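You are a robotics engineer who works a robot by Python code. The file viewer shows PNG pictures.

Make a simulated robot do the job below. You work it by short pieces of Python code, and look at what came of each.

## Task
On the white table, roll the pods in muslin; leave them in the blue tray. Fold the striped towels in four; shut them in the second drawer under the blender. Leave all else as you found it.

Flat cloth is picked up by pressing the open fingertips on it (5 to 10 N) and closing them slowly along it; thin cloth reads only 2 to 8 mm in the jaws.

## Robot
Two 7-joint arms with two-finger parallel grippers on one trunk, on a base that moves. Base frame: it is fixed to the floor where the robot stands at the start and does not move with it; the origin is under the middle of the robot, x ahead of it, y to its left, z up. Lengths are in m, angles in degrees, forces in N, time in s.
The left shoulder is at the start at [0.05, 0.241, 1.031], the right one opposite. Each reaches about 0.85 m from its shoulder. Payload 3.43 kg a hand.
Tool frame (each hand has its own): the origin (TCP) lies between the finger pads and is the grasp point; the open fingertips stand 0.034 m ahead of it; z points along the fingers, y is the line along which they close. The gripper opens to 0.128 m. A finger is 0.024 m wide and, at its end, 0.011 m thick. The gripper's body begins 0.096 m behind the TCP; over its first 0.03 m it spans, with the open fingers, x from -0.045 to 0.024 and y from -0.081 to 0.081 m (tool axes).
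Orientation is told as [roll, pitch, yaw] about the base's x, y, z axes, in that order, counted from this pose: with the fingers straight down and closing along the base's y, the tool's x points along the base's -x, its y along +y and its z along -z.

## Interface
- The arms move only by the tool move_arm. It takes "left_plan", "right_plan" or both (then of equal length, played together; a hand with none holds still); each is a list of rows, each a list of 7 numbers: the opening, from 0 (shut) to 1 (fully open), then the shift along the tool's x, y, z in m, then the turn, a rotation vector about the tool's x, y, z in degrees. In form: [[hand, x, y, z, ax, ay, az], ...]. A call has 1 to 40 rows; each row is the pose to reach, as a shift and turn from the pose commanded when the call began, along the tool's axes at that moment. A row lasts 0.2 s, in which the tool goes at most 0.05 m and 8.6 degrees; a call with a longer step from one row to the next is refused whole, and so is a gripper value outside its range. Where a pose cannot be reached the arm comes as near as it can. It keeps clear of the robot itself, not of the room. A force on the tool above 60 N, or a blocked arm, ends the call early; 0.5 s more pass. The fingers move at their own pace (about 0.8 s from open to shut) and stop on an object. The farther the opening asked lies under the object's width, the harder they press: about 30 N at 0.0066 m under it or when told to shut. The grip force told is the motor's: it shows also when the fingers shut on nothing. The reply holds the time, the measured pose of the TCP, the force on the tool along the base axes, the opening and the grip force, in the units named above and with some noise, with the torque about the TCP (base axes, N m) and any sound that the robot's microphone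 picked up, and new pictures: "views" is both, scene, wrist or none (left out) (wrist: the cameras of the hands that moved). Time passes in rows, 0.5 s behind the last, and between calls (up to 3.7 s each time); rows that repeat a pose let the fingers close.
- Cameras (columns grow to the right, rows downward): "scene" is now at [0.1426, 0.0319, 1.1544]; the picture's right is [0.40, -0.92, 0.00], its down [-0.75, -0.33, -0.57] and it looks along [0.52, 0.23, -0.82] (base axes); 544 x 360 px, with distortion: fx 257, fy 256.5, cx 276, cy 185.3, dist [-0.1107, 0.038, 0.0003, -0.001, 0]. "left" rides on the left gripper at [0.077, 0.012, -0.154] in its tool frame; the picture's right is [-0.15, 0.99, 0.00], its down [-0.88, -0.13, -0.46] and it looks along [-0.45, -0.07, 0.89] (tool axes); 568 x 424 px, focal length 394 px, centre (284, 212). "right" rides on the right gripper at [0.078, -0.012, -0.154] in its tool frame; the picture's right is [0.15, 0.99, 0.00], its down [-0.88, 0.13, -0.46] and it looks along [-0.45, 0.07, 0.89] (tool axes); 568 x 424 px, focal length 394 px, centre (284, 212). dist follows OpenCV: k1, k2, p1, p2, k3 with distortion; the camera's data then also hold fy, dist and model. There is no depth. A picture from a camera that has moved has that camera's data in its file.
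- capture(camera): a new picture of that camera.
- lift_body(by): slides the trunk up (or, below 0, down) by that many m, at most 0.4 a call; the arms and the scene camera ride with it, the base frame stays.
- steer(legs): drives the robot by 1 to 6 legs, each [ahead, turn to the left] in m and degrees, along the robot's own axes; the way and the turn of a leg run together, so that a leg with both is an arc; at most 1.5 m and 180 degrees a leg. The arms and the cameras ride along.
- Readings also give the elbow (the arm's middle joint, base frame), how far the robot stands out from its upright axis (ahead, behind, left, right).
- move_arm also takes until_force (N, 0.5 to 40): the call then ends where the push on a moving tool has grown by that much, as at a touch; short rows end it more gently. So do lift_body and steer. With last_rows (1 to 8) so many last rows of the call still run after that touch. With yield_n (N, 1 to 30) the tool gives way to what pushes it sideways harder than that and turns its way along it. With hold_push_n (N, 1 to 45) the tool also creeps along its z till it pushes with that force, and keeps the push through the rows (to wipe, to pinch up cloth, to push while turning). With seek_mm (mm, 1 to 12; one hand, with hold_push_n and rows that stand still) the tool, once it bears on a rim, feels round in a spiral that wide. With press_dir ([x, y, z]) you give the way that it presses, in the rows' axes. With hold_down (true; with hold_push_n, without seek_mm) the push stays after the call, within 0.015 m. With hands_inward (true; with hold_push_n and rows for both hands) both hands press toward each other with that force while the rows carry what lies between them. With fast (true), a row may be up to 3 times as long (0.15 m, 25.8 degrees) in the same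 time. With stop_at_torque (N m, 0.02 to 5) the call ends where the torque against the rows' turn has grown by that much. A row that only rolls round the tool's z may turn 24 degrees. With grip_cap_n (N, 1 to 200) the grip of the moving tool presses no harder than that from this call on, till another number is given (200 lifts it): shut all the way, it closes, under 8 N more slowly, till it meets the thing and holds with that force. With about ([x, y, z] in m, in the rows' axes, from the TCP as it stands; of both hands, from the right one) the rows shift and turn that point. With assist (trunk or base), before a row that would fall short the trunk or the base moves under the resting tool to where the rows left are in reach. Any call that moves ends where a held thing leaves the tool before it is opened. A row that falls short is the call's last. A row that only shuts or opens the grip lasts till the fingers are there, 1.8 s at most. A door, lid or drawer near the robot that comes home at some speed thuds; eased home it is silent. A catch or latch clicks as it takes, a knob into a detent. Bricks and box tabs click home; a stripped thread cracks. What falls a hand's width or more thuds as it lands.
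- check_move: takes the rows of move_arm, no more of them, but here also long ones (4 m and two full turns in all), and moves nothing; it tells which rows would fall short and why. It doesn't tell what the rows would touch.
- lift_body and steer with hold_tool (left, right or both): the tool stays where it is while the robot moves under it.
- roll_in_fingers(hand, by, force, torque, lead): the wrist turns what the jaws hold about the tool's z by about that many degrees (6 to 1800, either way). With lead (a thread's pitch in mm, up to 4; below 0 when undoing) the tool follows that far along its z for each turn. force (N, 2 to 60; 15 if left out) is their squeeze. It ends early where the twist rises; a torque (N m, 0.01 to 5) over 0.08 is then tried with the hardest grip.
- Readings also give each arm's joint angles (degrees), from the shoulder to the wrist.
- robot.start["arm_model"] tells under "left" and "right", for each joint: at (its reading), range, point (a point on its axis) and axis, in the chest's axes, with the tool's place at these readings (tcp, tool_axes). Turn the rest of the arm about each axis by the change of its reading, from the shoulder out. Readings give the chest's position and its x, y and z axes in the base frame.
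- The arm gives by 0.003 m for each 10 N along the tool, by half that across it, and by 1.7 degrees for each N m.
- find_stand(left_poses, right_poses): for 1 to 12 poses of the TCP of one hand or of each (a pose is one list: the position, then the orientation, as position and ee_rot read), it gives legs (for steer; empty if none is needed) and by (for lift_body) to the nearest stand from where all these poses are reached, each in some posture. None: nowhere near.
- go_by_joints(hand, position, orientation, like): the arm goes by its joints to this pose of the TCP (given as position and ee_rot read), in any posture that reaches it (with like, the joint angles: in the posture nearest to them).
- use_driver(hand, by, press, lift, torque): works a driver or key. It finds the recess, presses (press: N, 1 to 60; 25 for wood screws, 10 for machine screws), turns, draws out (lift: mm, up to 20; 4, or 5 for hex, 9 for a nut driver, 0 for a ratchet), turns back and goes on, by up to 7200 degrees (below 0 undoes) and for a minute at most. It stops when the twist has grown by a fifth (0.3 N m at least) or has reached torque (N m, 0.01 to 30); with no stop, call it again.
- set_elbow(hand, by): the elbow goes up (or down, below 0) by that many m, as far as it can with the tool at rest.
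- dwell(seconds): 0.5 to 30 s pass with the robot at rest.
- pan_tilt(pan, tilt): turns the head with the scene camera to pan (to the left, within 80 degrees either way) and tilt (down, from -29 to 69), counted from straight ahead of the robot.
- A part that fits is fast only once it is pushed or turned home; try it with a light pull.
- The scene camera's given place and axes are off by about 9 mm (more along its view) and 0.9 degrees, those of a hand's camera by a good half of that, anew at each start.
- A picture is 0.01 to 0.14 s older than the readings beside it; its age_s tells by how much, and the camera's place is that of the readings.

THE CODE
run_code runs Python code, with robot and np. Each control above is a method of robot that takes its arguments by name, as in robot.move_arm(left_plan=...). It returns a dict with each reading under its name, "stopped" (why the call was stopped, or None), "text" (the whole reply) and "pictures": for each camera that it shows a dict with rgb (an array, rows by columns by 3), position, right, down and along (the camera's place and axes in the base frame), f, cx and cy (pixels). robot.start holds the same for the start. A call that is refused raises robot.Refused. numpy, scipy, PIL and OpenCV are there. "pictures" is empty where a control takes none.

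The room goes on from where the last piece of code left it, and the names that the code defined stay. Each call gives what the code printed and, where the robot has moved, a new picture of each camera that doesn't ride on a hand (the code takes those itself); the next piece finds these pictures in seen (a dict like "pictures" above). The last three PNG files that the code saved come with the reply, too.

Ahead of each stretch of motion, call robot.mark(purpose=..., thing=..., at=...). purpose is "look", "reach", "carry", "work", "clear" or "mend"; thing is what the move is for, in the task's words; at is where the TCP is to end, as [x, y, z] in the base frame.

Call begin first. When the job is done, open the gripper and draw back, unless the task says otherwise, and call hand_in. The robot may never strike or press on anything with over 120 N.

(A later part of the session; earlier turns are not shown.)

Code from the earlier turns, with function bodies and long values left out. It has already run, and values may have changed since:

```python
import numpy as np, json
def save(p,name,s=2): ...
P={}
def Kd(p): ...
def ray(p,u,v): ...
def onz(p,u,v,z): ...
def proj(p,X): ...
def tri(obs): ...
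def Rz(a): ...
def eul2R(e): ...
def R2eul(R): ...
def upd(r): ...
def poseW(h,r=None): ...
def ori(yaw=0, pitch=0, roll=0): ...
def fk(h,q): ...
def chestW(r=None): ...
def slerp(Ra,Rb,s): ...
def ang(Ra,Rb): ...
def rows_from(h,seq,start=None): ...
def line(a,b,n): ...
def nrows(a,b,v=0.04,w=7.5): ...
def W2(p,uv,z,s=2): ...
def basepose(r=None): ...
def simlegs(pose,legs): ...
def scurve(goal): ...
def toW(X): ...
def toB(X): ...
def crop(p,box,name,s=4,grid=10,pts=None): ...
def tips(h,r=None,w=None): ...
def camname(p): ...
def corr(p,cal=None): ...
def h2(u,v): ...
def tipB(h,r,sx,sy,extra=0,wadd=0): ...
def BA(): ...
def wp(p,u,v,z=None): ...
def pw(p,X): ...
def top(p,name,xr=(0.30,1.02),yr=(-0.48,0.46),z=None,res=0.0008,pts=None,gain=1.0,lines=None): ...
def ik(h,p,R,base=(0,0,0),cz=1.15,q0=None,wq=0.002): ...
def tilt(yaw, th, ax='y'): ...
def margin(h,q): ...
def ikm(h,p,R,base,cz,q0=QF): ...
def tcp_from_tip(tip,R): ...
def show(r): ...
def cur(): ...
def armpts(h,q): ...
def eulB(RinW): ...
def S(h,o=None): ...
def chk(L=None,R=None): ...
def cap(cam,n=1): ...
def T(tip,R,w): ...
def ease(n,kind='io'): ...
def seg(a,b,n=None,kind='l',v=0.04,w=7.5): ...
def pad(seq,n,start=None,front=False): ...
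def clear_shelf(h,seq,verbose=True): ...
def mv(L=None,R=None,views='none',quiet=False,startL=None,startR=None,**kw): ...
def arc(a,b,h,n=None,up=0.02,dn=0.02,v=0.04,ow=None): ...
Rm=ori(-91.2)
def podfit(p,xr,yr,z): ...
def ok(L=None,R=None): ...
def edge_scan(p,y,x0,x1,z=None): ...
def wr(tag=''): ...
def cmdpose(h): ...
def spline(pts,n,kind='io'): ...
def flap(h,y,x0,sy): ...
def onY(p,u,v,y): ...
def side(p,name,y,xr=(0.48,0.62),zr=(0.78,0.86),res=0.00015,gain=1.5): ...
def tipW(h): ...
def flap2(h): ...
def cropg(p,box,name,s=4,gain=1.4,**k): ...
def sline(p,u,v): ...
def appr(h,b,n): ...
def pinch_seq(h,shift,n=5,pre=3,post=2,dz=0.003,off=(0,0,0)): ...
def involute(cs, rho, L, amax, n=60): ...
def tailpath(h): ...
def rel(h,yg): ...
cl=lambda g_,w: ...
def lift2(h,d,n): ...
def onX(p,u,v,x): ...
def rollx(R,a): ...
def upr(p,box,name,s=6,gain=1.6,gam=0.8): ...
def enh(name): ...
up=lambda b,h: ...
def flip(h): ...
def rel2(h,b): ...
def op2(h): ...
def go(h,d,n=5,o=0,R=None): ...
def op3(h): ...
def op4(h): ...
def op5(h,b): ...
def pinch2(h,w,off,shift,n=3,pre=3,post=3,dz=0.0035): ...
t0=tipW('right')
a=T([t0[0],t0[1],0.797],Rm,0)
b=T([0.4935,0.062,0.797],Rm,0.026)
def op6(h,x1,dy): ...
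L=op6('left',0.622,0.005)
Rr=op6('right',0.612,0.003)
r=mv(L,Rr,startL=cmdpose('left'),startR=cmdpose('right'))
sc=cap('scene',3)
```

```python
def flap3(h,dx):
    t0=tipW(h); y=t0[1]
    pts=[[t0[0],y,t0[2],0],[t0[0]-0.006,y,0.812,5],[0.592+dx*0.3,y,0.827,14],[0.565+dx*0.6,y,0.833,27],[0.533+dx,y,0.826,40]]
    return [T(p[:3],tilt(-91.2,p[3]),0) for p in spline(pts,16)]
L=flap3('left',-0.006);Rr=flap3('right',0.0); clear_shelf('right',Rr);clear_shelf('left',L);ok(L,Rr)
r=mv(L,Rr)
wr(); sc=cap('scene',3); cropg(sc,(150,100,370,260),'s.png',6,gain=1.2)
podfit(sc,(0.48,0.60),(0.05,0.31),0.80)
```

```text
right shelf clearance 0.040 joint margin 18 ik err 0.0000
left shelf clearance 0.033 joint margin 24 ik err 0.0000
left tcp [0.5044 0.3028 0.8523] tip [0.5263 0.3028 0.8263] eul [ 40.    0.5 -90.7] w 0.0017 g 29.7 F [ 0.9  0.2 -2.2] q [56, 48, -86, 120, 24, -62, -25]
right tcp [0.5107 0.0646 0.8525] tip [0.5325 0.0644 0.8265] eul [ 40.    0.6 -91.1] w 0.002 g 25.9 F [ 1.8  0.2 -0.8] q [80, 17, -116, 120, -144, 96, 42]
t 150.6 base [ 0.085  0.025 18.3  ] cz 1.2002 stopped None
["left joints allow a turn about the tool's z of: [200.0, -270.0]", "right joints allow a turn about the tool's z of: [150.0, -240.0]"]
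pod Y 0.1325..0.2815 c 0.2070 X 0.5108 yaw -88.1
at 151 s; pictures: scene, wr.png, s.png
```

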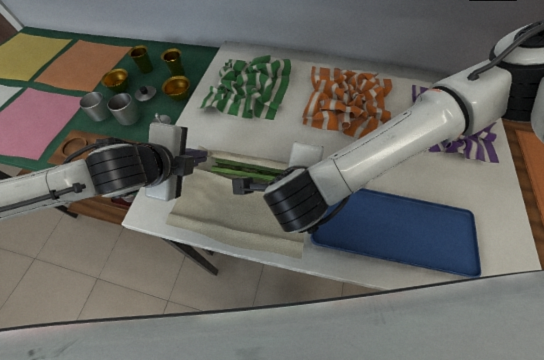

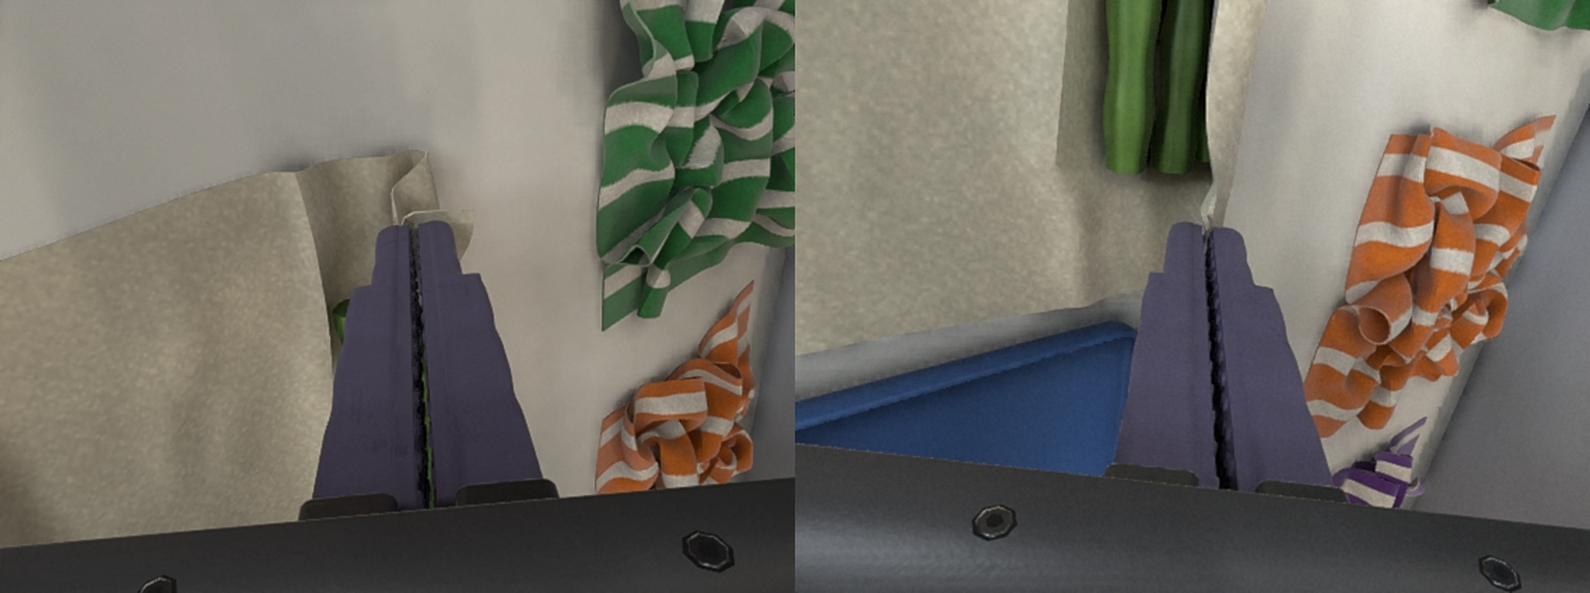

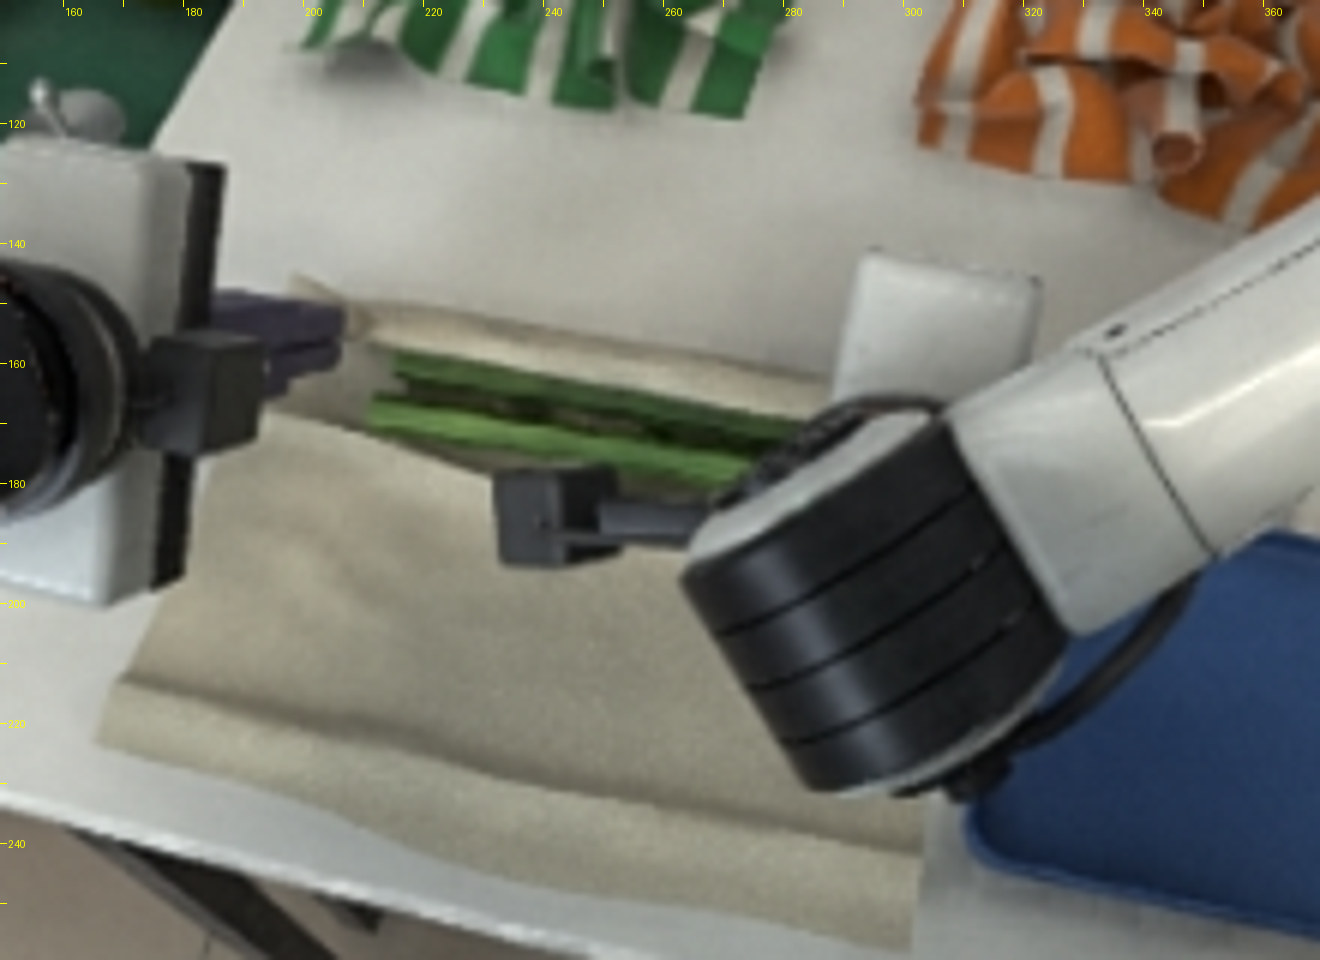

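```python
def flap4(h,x1):
    t0=tipW(h); y=t0[1]
    b=T([x1,y,0.8135],tilt(-91.2,45),0)
    s=seg(S(h,0),b,n=4)
    o=(b[0],b[1],0.014/0.128)
    e=T([x1-0.03,y,0.822],tilt(-91.2,40),0.02)
    return s,[o,o]+seg(o,e,n=3)
L1,L2=flap4('left',0.509);R1,R2=flap4('right',0.516)
gap=0.026
bL=T([0.357+0.007+gap/2,0.304,0.7955],Rm,gap); bR=T([0.3485+0.007+gap/2,0.068,0.7955],Rm,gap)
L3=seg(L2[-1],(bL[0]+[0.012,0,0.025],slerp(L2[-1][1],Rm,0.9),bL[2]),n=6); L3+=seg(L3[-1],bL,n=3,kind='o')
R3=seg(R2[-1],(bR[0]+[0.012,0,0.025],slerp(R2[-1][1],Rm,0.9),bR[2]),n=6); R3+=seg(R3[-1],bR,n=3,kind='o')
ok(L1+L2+L3,R1+R2+R3)
r=mv(L1+L2,R1+R2)
wr('a')
r=mv(L3,R3)
wr(); sc=cap('scene',3); top(sc,'t.png',xr=(0.30,0.62),yr=(0.0,0.36),z=0.80,res=0.0004,gain=1.3)
```

```text
left tcp [0.4573 0.3038 0.8478] tip [0.4791 0.3039 0.8217] eul [ 39.9   1.2 -91.2] w 0.0195 g 0.1 F [ 1.5 -0.9 -3.5] q [54, 54, -88, 128, 18, -64, -22]
right tcp [0.4645 0.0632 0.8482] tip [0.4864 0.0632 0.8222] eul [ 40.    0.7 -90.8] w 0.0198 g 0.1 F [ 3.1 -0.7 -0.9] q [80, 11, -119, 124, -143, 102, 51]
t 153.3 base [ 0.085  0.025 18.3  ] cz 1.2007 stopped None
["left joints allow a turn about the tool's z of: [190.0, -270.0]", "right joints allow a turn about the tool's z of: [140.0, -160.0]"]
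left tcp [0.3772 0.3032 0.8293] tip [0.3773 0.303  0.7953] eul [  0.1  -0.4 -91. ] w 0.0257 g 0.2 F [-0.9  0.9  0.7] q [64, 47, -86, 118, 67, -84, -37]
right tcp [0.369  0.0689 0.8295] tip [0.3688 0.0689 0.7955] eul [ -0.3   0.  -91.3] w 0.0257 g 0.0 F [1.6 0.5 1.3] q [74, 22, -103, 122, -113, 82, 33]
t 155.5 base [ 0.085  0.025 18.3  ] cz 1.2007 stopped None
["left joints allow a turn about the tool's z of: [140.0, -230.0]", "right joints allow a turn about the tool's z of: [160.0, -210.0]"]
at 156 s; pictures: scene, wra.png, wr.png, t.png
```

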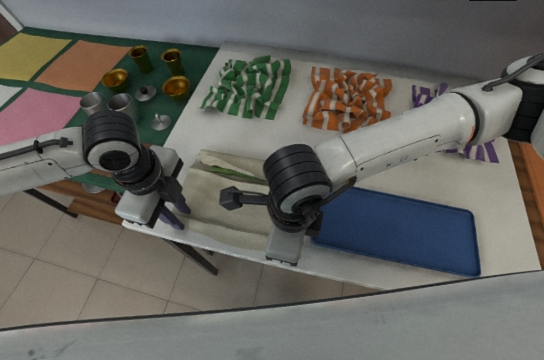

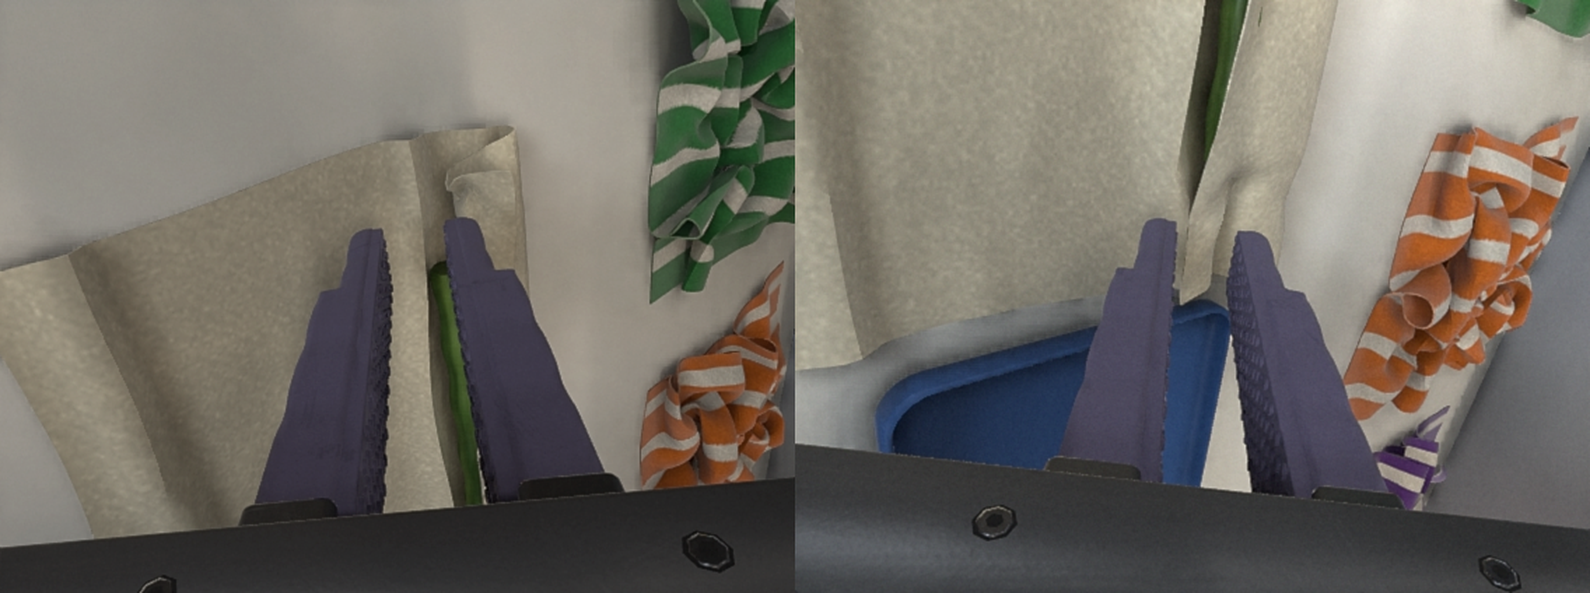

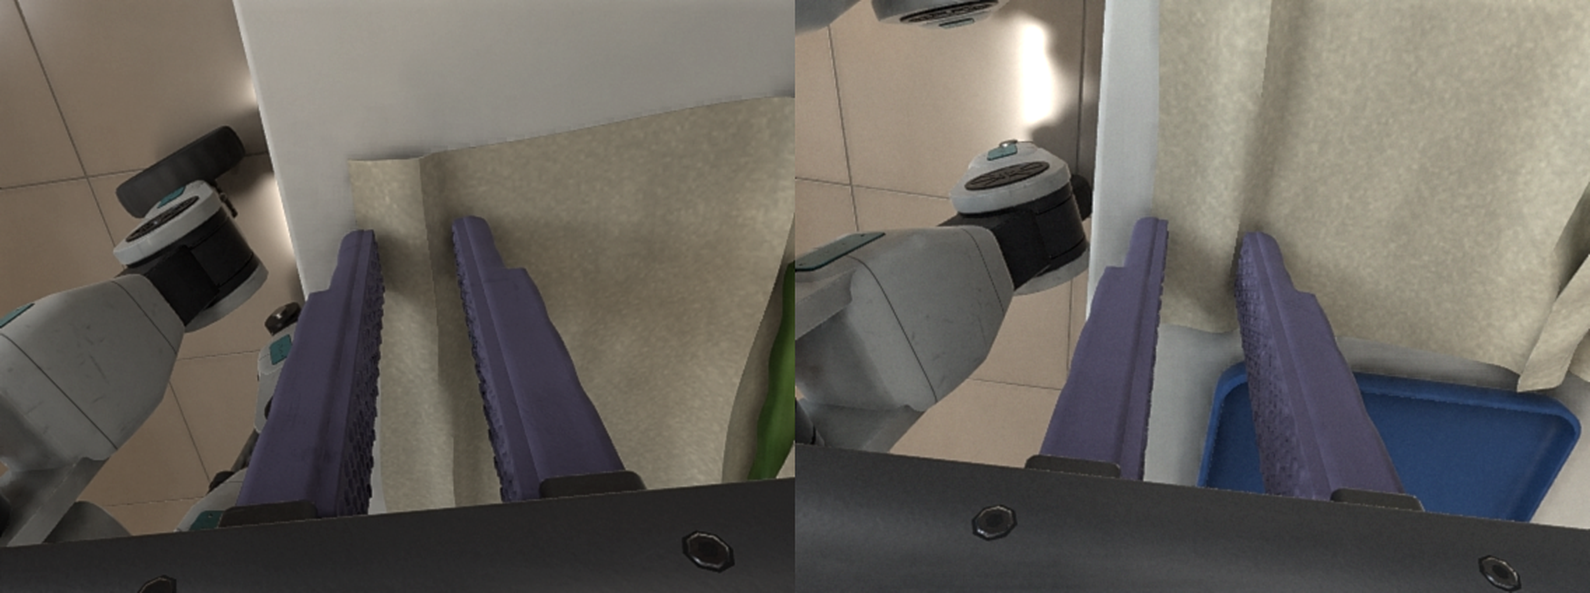

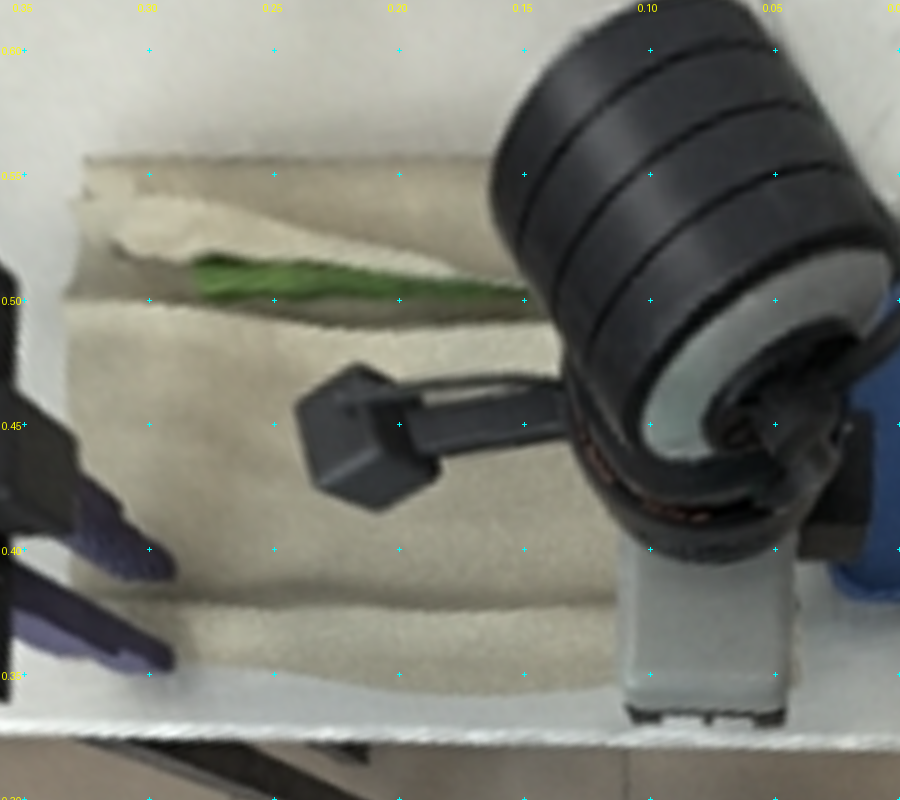

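```python
L=pinch_seq('left',[0.011,0,0],dz=0.004,n=4,post=3,off=(0.001,0,0)); Rr=pinch_seq('right',[0.011,0,0],dz=0.0045,n=4,post=3,off=(0.004,0,0))
r=mv(L,Rr,hold_push_n=7)
wr('a')
assert r['left_width']>0.0008 and r['right_width']>0.0008
def tailpath(h,extra):
    t0=tipW(h); y=t0[1]
    cs=[np.array([0.509,0.7995]),np.array([0.527,0.8005]),np.array([0.545,0.7995])]
    Lf=0.509-(t0[0]+0.001)+extra
    iv=involute(cs[:2],0.0098,Lf,183)
    pts=[[t0[0],y,t0[2],0]]+[[p[0],y,p[1],np.interp(p[2],[0,60,130,192],[0,0,12,6])] for p in iv[5::6]]
    pts+=[[iv[-1][0]-0.006,y,0.7975,4]]
    print(h,Lf,pts[-2],pts[-1])
    return [T(p[:3],tilt(-91.2,p[3]),0) for p in spline(np.array(pts),19)]
L=tailpath('left',0.002);Rr=tailpath('right',0.002)
clear_shelf('right',Rr);clear_shelf('left',L);ok(L,Rr)
r=mv(L,Rr,startL=cmdpose('left'),startR=cmdpose('right'))
wr(); sc=cap('scene',3); top(sc,'t.png',xr=(0.46,0.66),yr=(0.0,0.36),z=0.80,res=0.0003,gain=1.3)
```

```text
left tcp [0.3893 0.3022 0.8255] tip [0.3893 0.3022 0.7915] eul [ -0.1   0.  -91.1] w 0.0076 g 7.1 F [-0.8  0.5  6.1] q [64, 45, -86, 115, 67, -84, -38]
right tcp [0.3825 0.0694 0.8252] tip [0.3823 0.0694 0.7912] eul [ -0.3   0.  -91. ] w 0.0017 g 25.2 F [-1.4 -2.5  6.2] q [74, 23, -103, 119, -112, 81, 29]
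t 157.7 base [ 0.085  0.025 18.3  ] cz 1.2007 stopped None
["left joints allow a turn about the tool's z of: [140.0, -230.0]", "right joints allow a turn about the tool's z of: [160.0, -210.0]"]
left 0.12073296926218269 [np.float64(0.5988195130952013), np.float64(0.3022065406338684), np.float64(0.8065495478002709), np.float64(6.870967741935484)] [np.float64(0.5928195130952013), np.float64(0.3022065406338684), 0.7975, 4]
right 0.1276570706030976 [np.float64(0.6057341251958728), np.float64(0.06942026544047912), np.float64(0.806187168335471), np.float64(6.870967741935484)] [np.float64(0.5997341251958728), np.float64(0.06942026544047912), 0.7975, 4]
right shelf clearance 0.057 joint margin 22 ik err 0.0000
left shelf clearance 0.064 joint margin 21 ik err 0.0000
left tcp [0.5897 0.3035 0.8307] tip [0.5922 0.3034 0.7968] eul [  4.2  -0.1 -90.9] w 0.0076 g 6.4 F [ 1.1 -0.3 -0.1] q [70, 19, -82, 67, 70, -80, -61]
right tcp [0.5988 0.068  0.8309] tip [0.6013 0.0681 0.797 ] eul [  4.3   0.4 -91.5] w 0.0017 g 25.0 F [1.6 0.1 1.5] q [78, 26, -98, 87, -104, 76, -7]
t 162.0 base [ 0.085  0.025 18.3  ] cz 1.2003 stopped None
["left joints allow a turn about the tool's z of: [110.0, -270.0]", "right joints allow a turn about the tool's z of: [210.0, -160.0]"]
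at 162 s; pictures: scene, wra.png, wr.png, t.png
```

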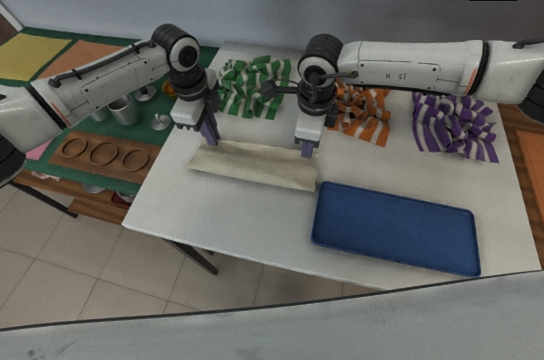

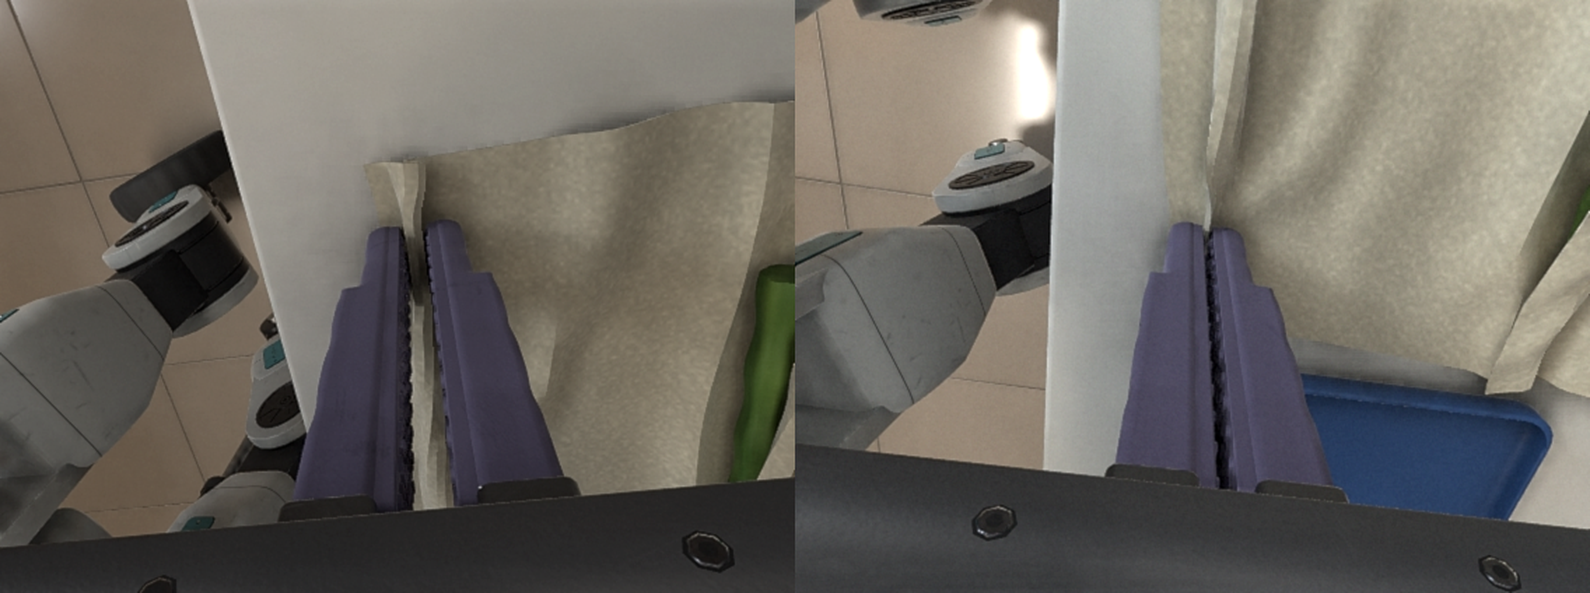

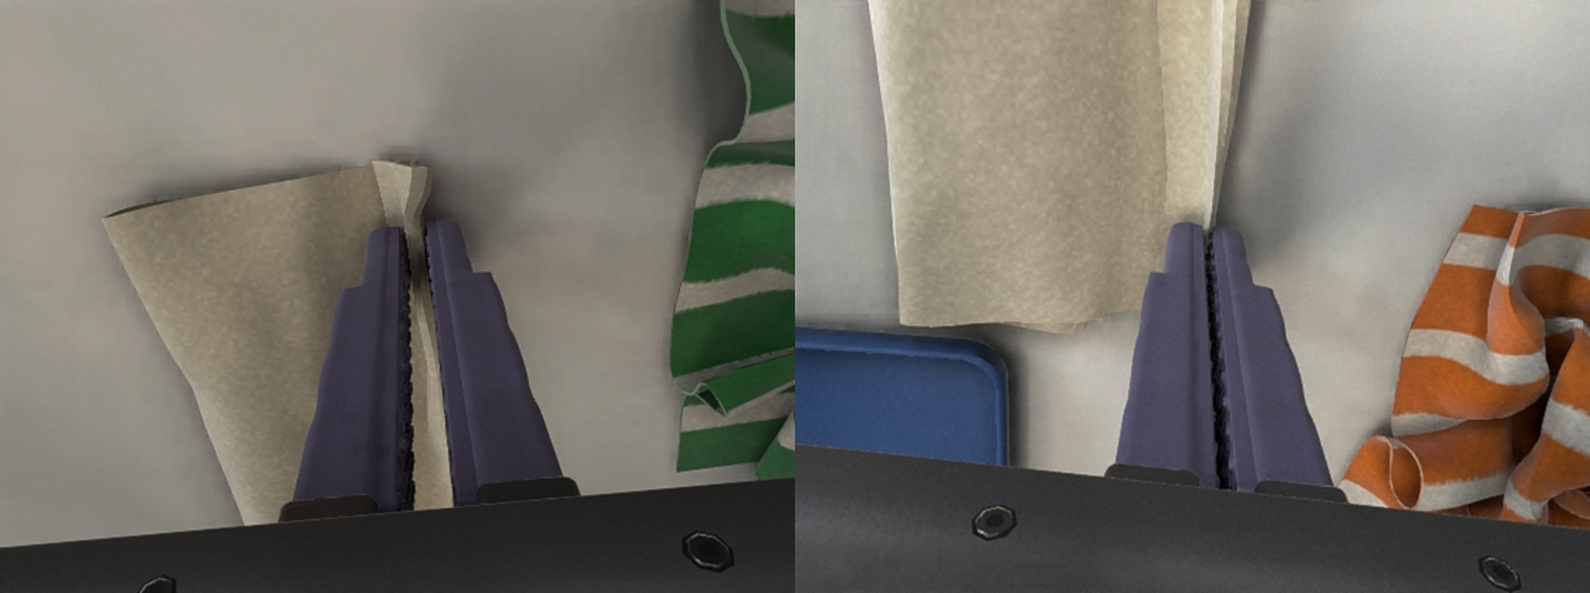

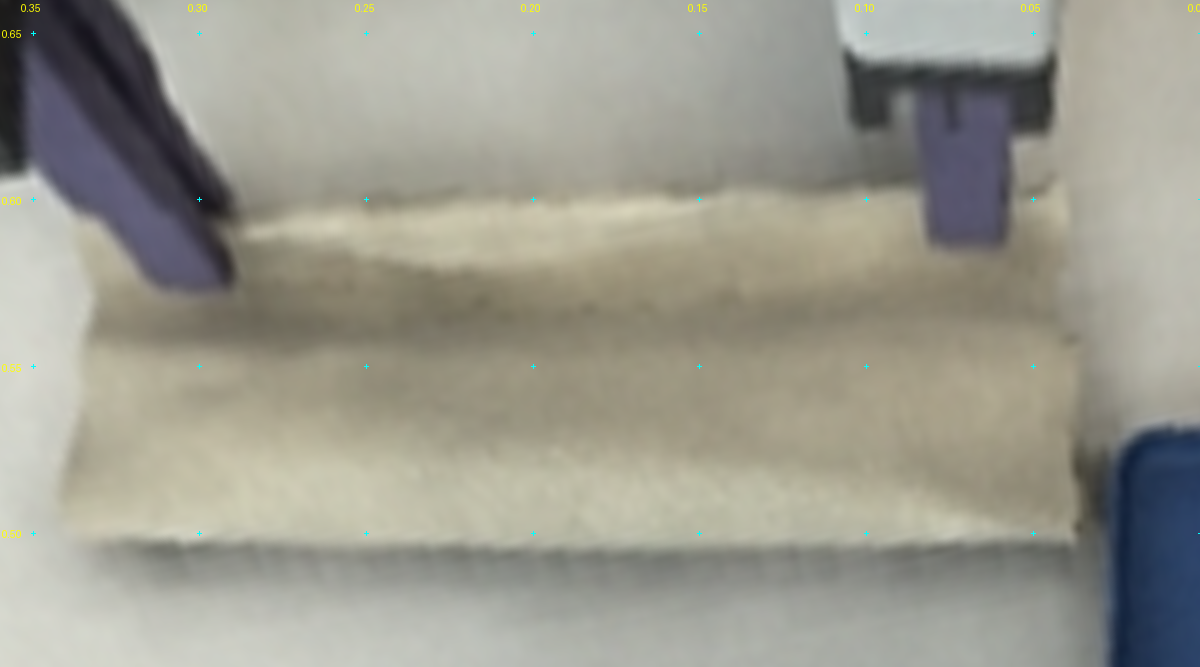

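```python
robot.mark(purpose="reach", thing="pods in muslin", at=list(toB([0.529,0.057,0.826])))
def rel3(h,b):
    t0=tipW(h); y=t0[1]; R5=tilt(-91.2,4)
    o=T([t0[0]+0.004,y,0.7965],R5,0.02); c=T([t0[0]+0.034,y,0.7945],R5,0.02); d=T([t0[0]+0.034,y,0.822],R5,0.026)
    return [o,o]+seg(o,c,n=3)+seg(c,d,n=2)+seg(d,up(b,0.034),n=3)+seg(up(b,0.034),b,n=3,kind='o')
bL=T([0.530,0.312,0.797],Rm,0.032); bR=T([0.530,0.058,0.797],Rm,0.032)
L=rel3('left',bL);Rr=rel3('right',bR); clear_shelf('right',Rr);clear_shelf('left',L);ok(L,Rr)
r=mv(L,Rr)
wr(); sc=cap('scene',3); top(sc,'t.png',xr=(0.46,0.66),yr=(0.0,0.36),z=0.80,res=0.0003,gain=1.3)
```

```text
right shelf clearance 0.016 joint margin 34 ik err 0.0000
left shelf clearance 0.023 joint margin 26 ik err 0.0000
left tcp [0.5305 0.3126 0.8305] tip [0.5303 0.3126 0.7965] eul [ -0.3   0.  -91.5] w 0.0297 g 0.1 F [0.2 0.2 0.4] q [69, 27, -82, 80, 72, -85, -57]
right tcp [0.5295 0.0574 0.8307] tip [0.5293 0.0573 0.7967] eul [ -0.2  -0.2 -91.1] w 0.0317 g 0.0 F [0.5 0.3 2. ] q [77, 30, -98, 99, -104, 78, 1]
t 165.3 base [ 0.085  0.025 18.3  ] cz 1.2009 stopped None
["left joints allow a turn about the tool's z of: [110.0, -280.0]", "right joints allow a turn about the tool's z of: [190.0, -170.0]"]
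at 165 s; pictures: scene, wr.png, t.png
```

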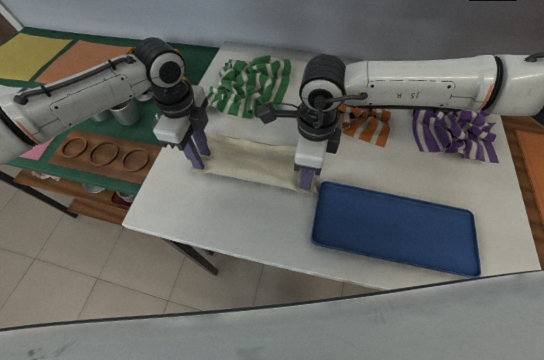

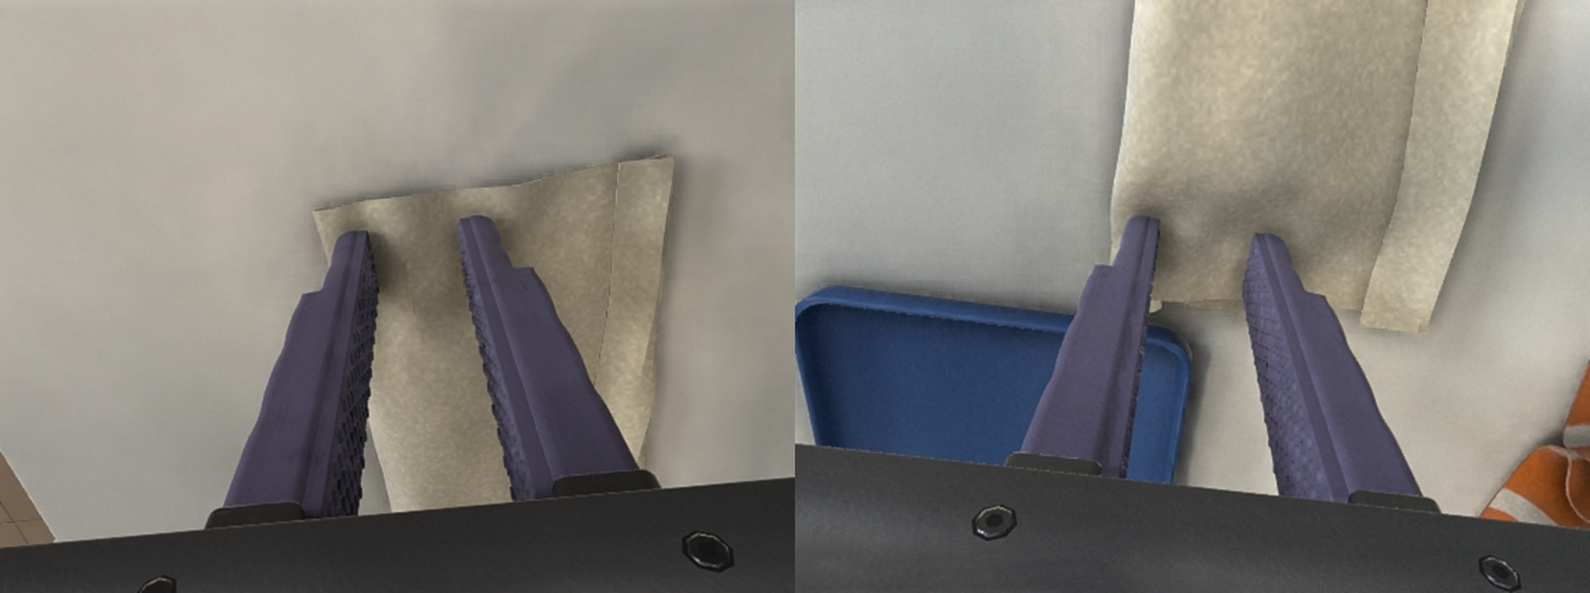

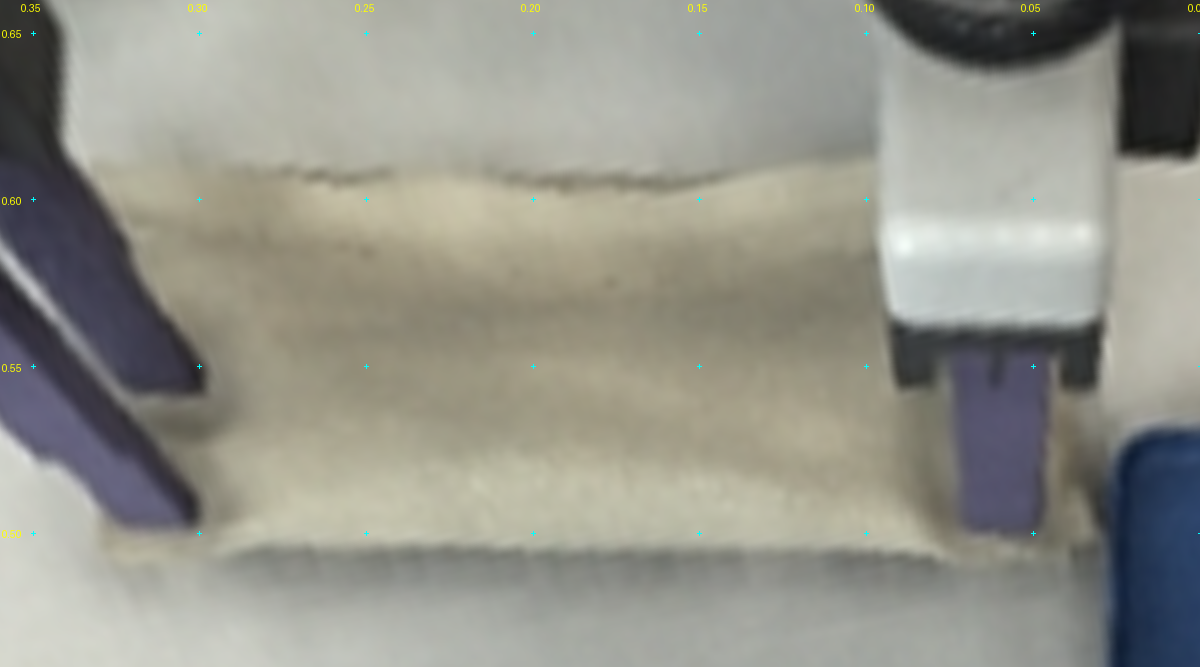

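```python
L=pinch_seq('left',[0,0,0],dz=0.0045,n=5,post=3); Rr=pinch_seq('right',[0,0,0],dz=0.0045,n=5,post=3)
r=mv(L,Rr,hold_push_n=8)
P['l']=cap('left',3);P['r']=cap('right',3)
cropg(P['l'],(220,90,440,240),'a.png',5,gain=1.6)
cropg(P['r'],(200,40,440,280),'b.png',4,gain=1.3)
```

```text
left tcp [0.5313 0.3112 0.8269] tip [0.5315 0.3109 0.7929] eul [  0.4  -0.4 -91.5] w 0.0076 g 9.1 F [ 0.3 -1.2  7.9] q [68, 27, -82, 80, 71, -84, -57]
right tcp [0.5295 0.0591 0.8268] tip [0.5296 0.0593 0.7928] eul [  0.1   0.3 -91. ] w 0.0073 g 8.2 F [-0.2  1.6  7.7] q [76, 30, -98, 99, -104, 77, 1]
t 173.7 base [ 0.085  0.025 18.3  ] cz 1.2009 stopped None
["left joints allow a turn about the tool's z of: [110.0, -280.0]", "right joints allow a turn about the tool's z of: [200.0, -170.0]"]
at 174 s; pictures: scene, a.png, b.png
```

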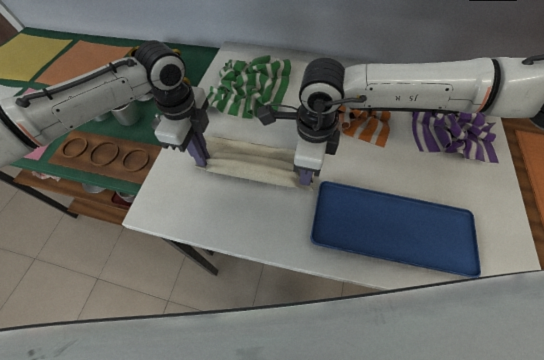

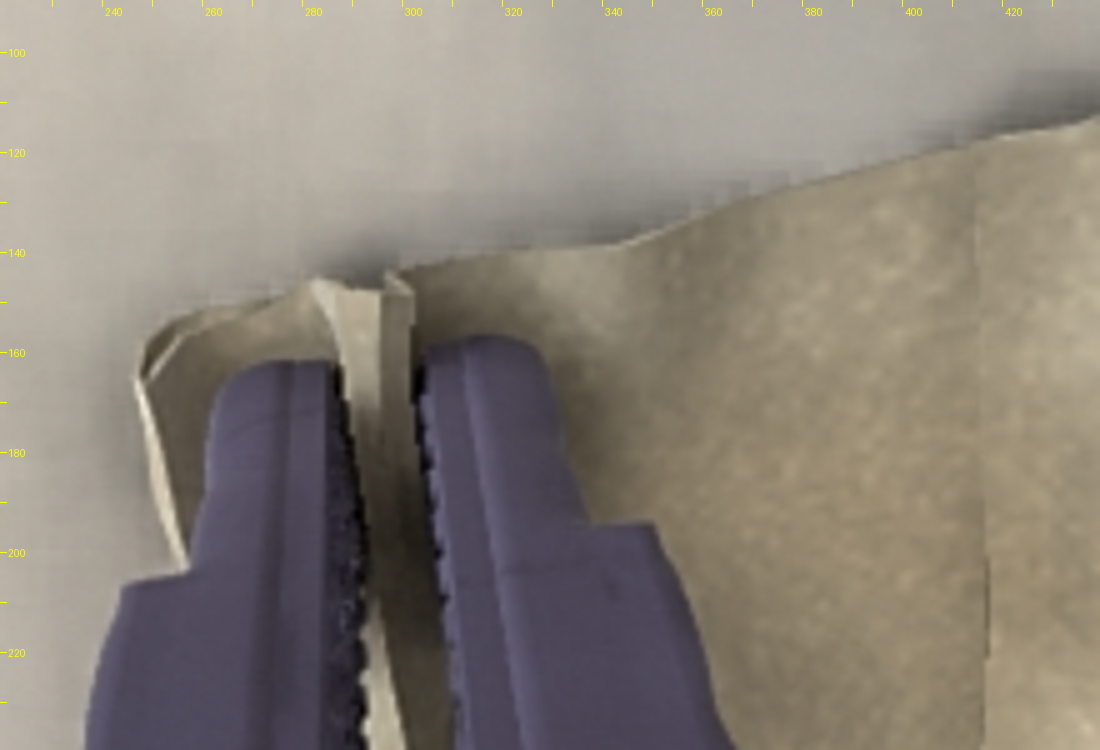

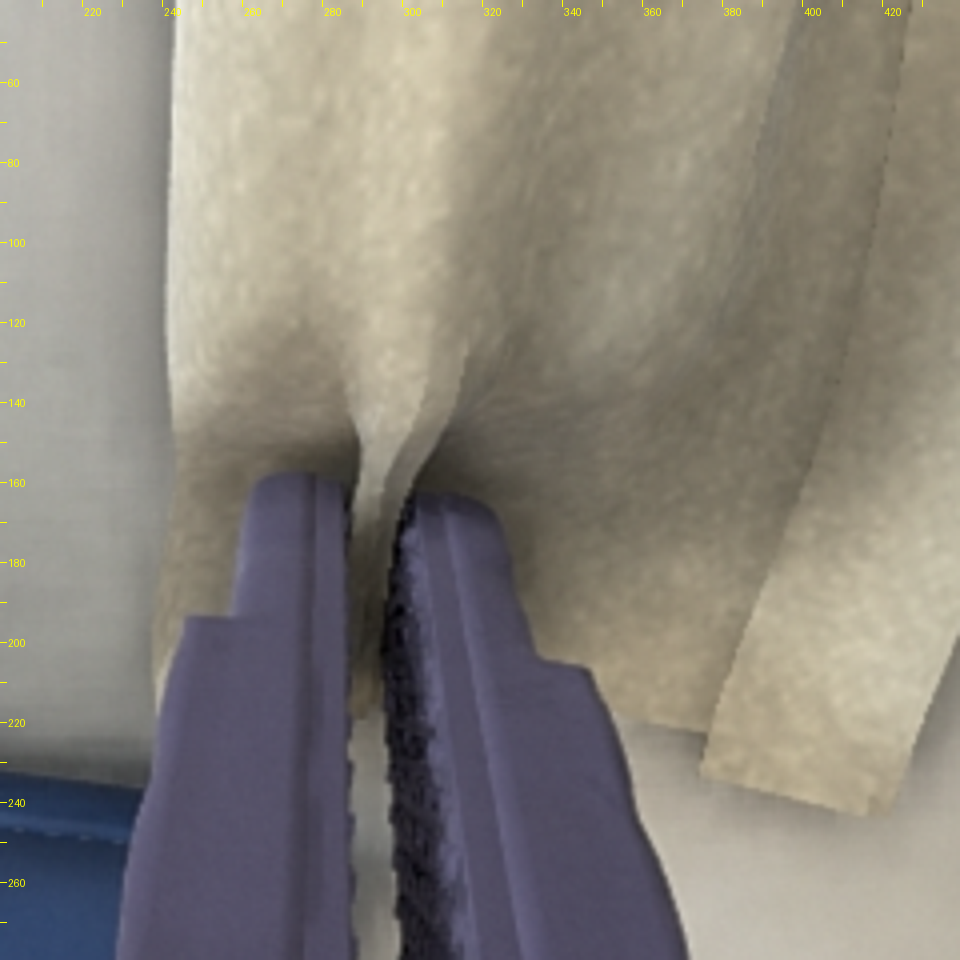

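```python
robot.mark(purpose="carry", thing="pods in muslin", at=list(toB([0.475,-0.27,0.835])))
def lift3(h,dz,dy,n):
    p,R=poseW(h); a=(p,R,0); return [(cmdpose(h)[0],R,0)]+seg(a,(p+[0,dy,dz],Rm,0),n=n,kind='io')
L=lift3('left',0.035,-0.001,6);Rr=lift3('right',0.035,0.001,6)
r=mv(L,Rr,startL=cmdpose('left'),startR=cmdpose('right'),grip_cap_n=200)
wr(); sc=cap('scene',3); cropg(sc,(160,120,340,210),'s.png',8,gain=1.3)
```

```text
left tcp [0.5305 0.3114 0.8597] tip [0.5304 0.3117 0.8257] eul [ -0.3   0.4 -91. ] w 0.0073 g 8.8 F [-0.2  0.6  0.1] q [71, 27, -81, 82, 73, -89, -55]
right tcp [0.53   0.0587 0.8603] tip [0.5298 0.0585 0.8263] eul [ -0.4  -0.3 -91. ] w 0.0063 g 6.0 F [ 2.2  0.4 -1.8] q [79, 30, -96, 101, -101, 81, 1]
t 175.6 base [ 0.085  0.025 18.3  ] cz 1.2009 stopped None
["left joints allow a turn about the tool's z of: [110.0, -240.0]", "right joints allow a turn about the tool's z of: [170.0, -170.0]"]
at 176 s; pictures: scene, wr.png, s.png
```

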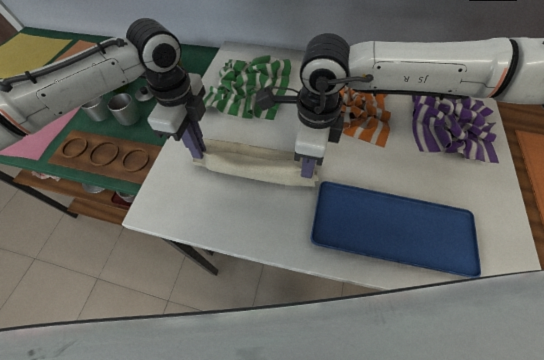

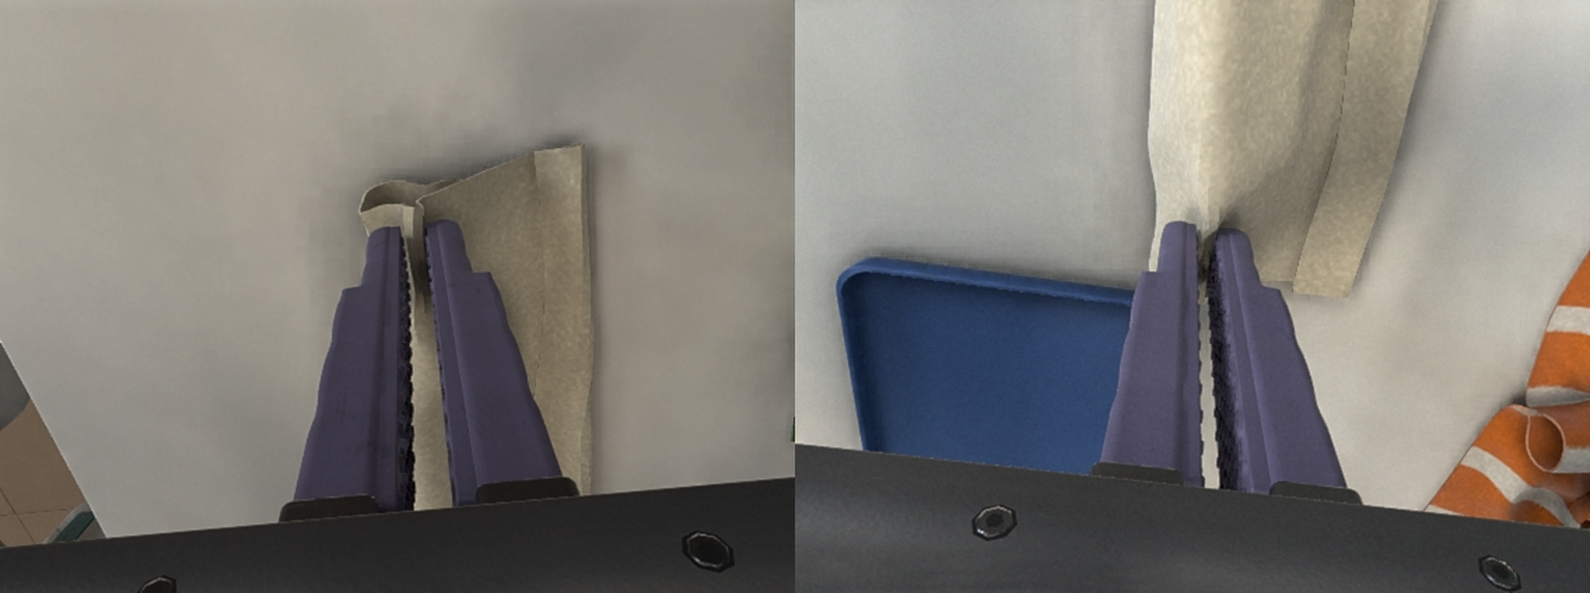

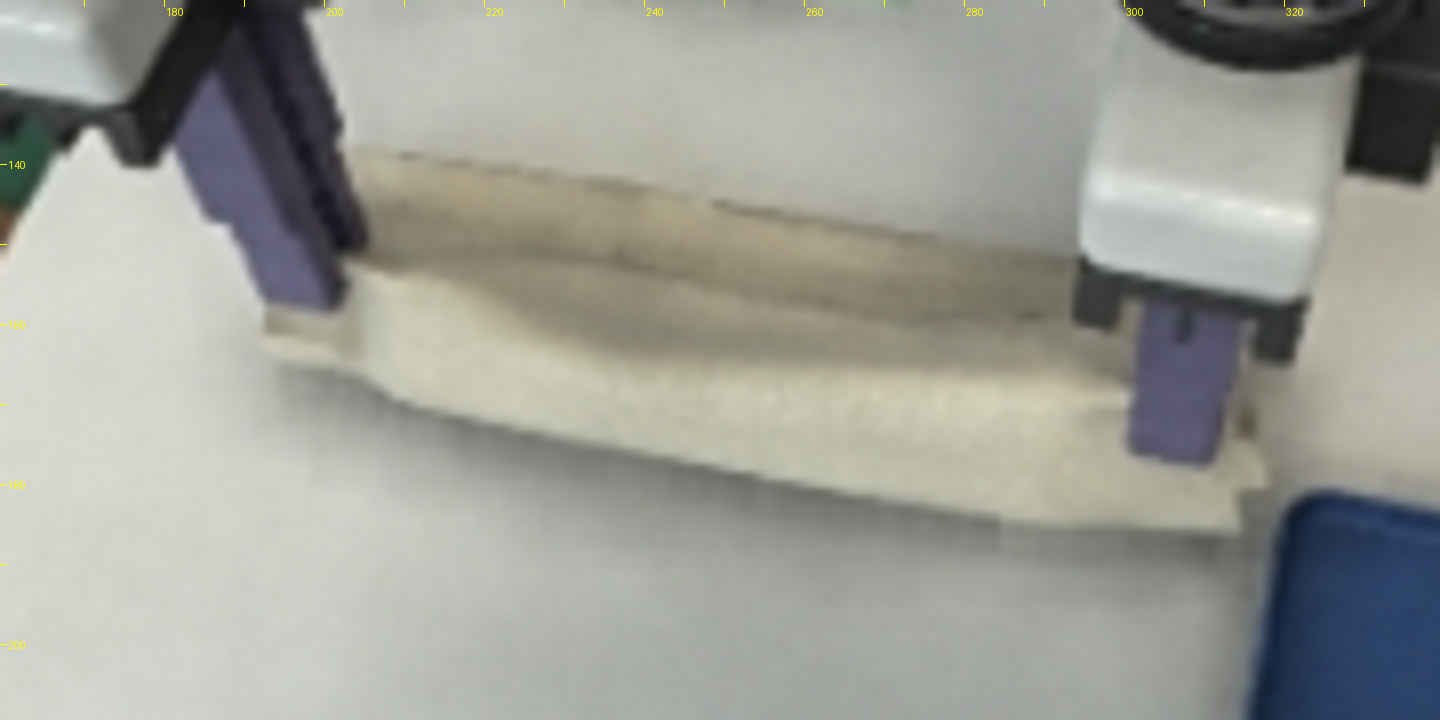

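```python
P['l']=cap('left',3);P['r']=cap('right',3)
k=1/1.4
for nm,uv in [('front',(208,169.5)),('front',(230,174)),('front',(260,179.5)),('front',(290,185)),('crease',(230,152)),('crease',(260,157.5))]: print('S',nm,sline(sc,*uv))
for nm,uv in [('front',((1153-795)*k,5*k)),('front',((1148-795)*k,130*k)),('tailend',((1440-795)*k,5*k)),('tailend',((1350-795)*k,290*k))]: print('R',nm,sline(P['r'],*uv))
cropg(P['l'],(240,90,440,370),'a.png',4,gain=1.6); enh('a.png')
cropg(P['r'],(220,0,480,240),'b.png',4,gain=1.1); enh('b.png')
```

```text
S front X@.80 0.5036 X@.82 0.4928 Y 0.288 slope 28
S front X@.80 0.5026 X@.82 0.4919 Y 0.233 slope 28
S front X@.80 0.5030 X@.82 0.4922 Y 0.161 slope 28
S front X@.80 0.5034 X@.82 0.4926 Y 0.092 slope 28
S crease X@.80 0.5626 X@.82 0.5494 Y 0.252 slope 33
S crease X@.80 0.5620 X@.82 0.5489 Y 0.176 slope 33
R front X@.80 0.5031 X@.82 0.5044 Y 0.134 slope -4
R front X@.80 0.5051 X@.82 0.5063 Y 0.094 slope -3
R tailend X@.80 0.5971 X@.82 0.5894 Y 0.147 slope 21
R tailend X@.80 0.5952 X@.82 0.5876 Y 0.040 slope 21
at 176 s; pictures: a.png, b.png
```

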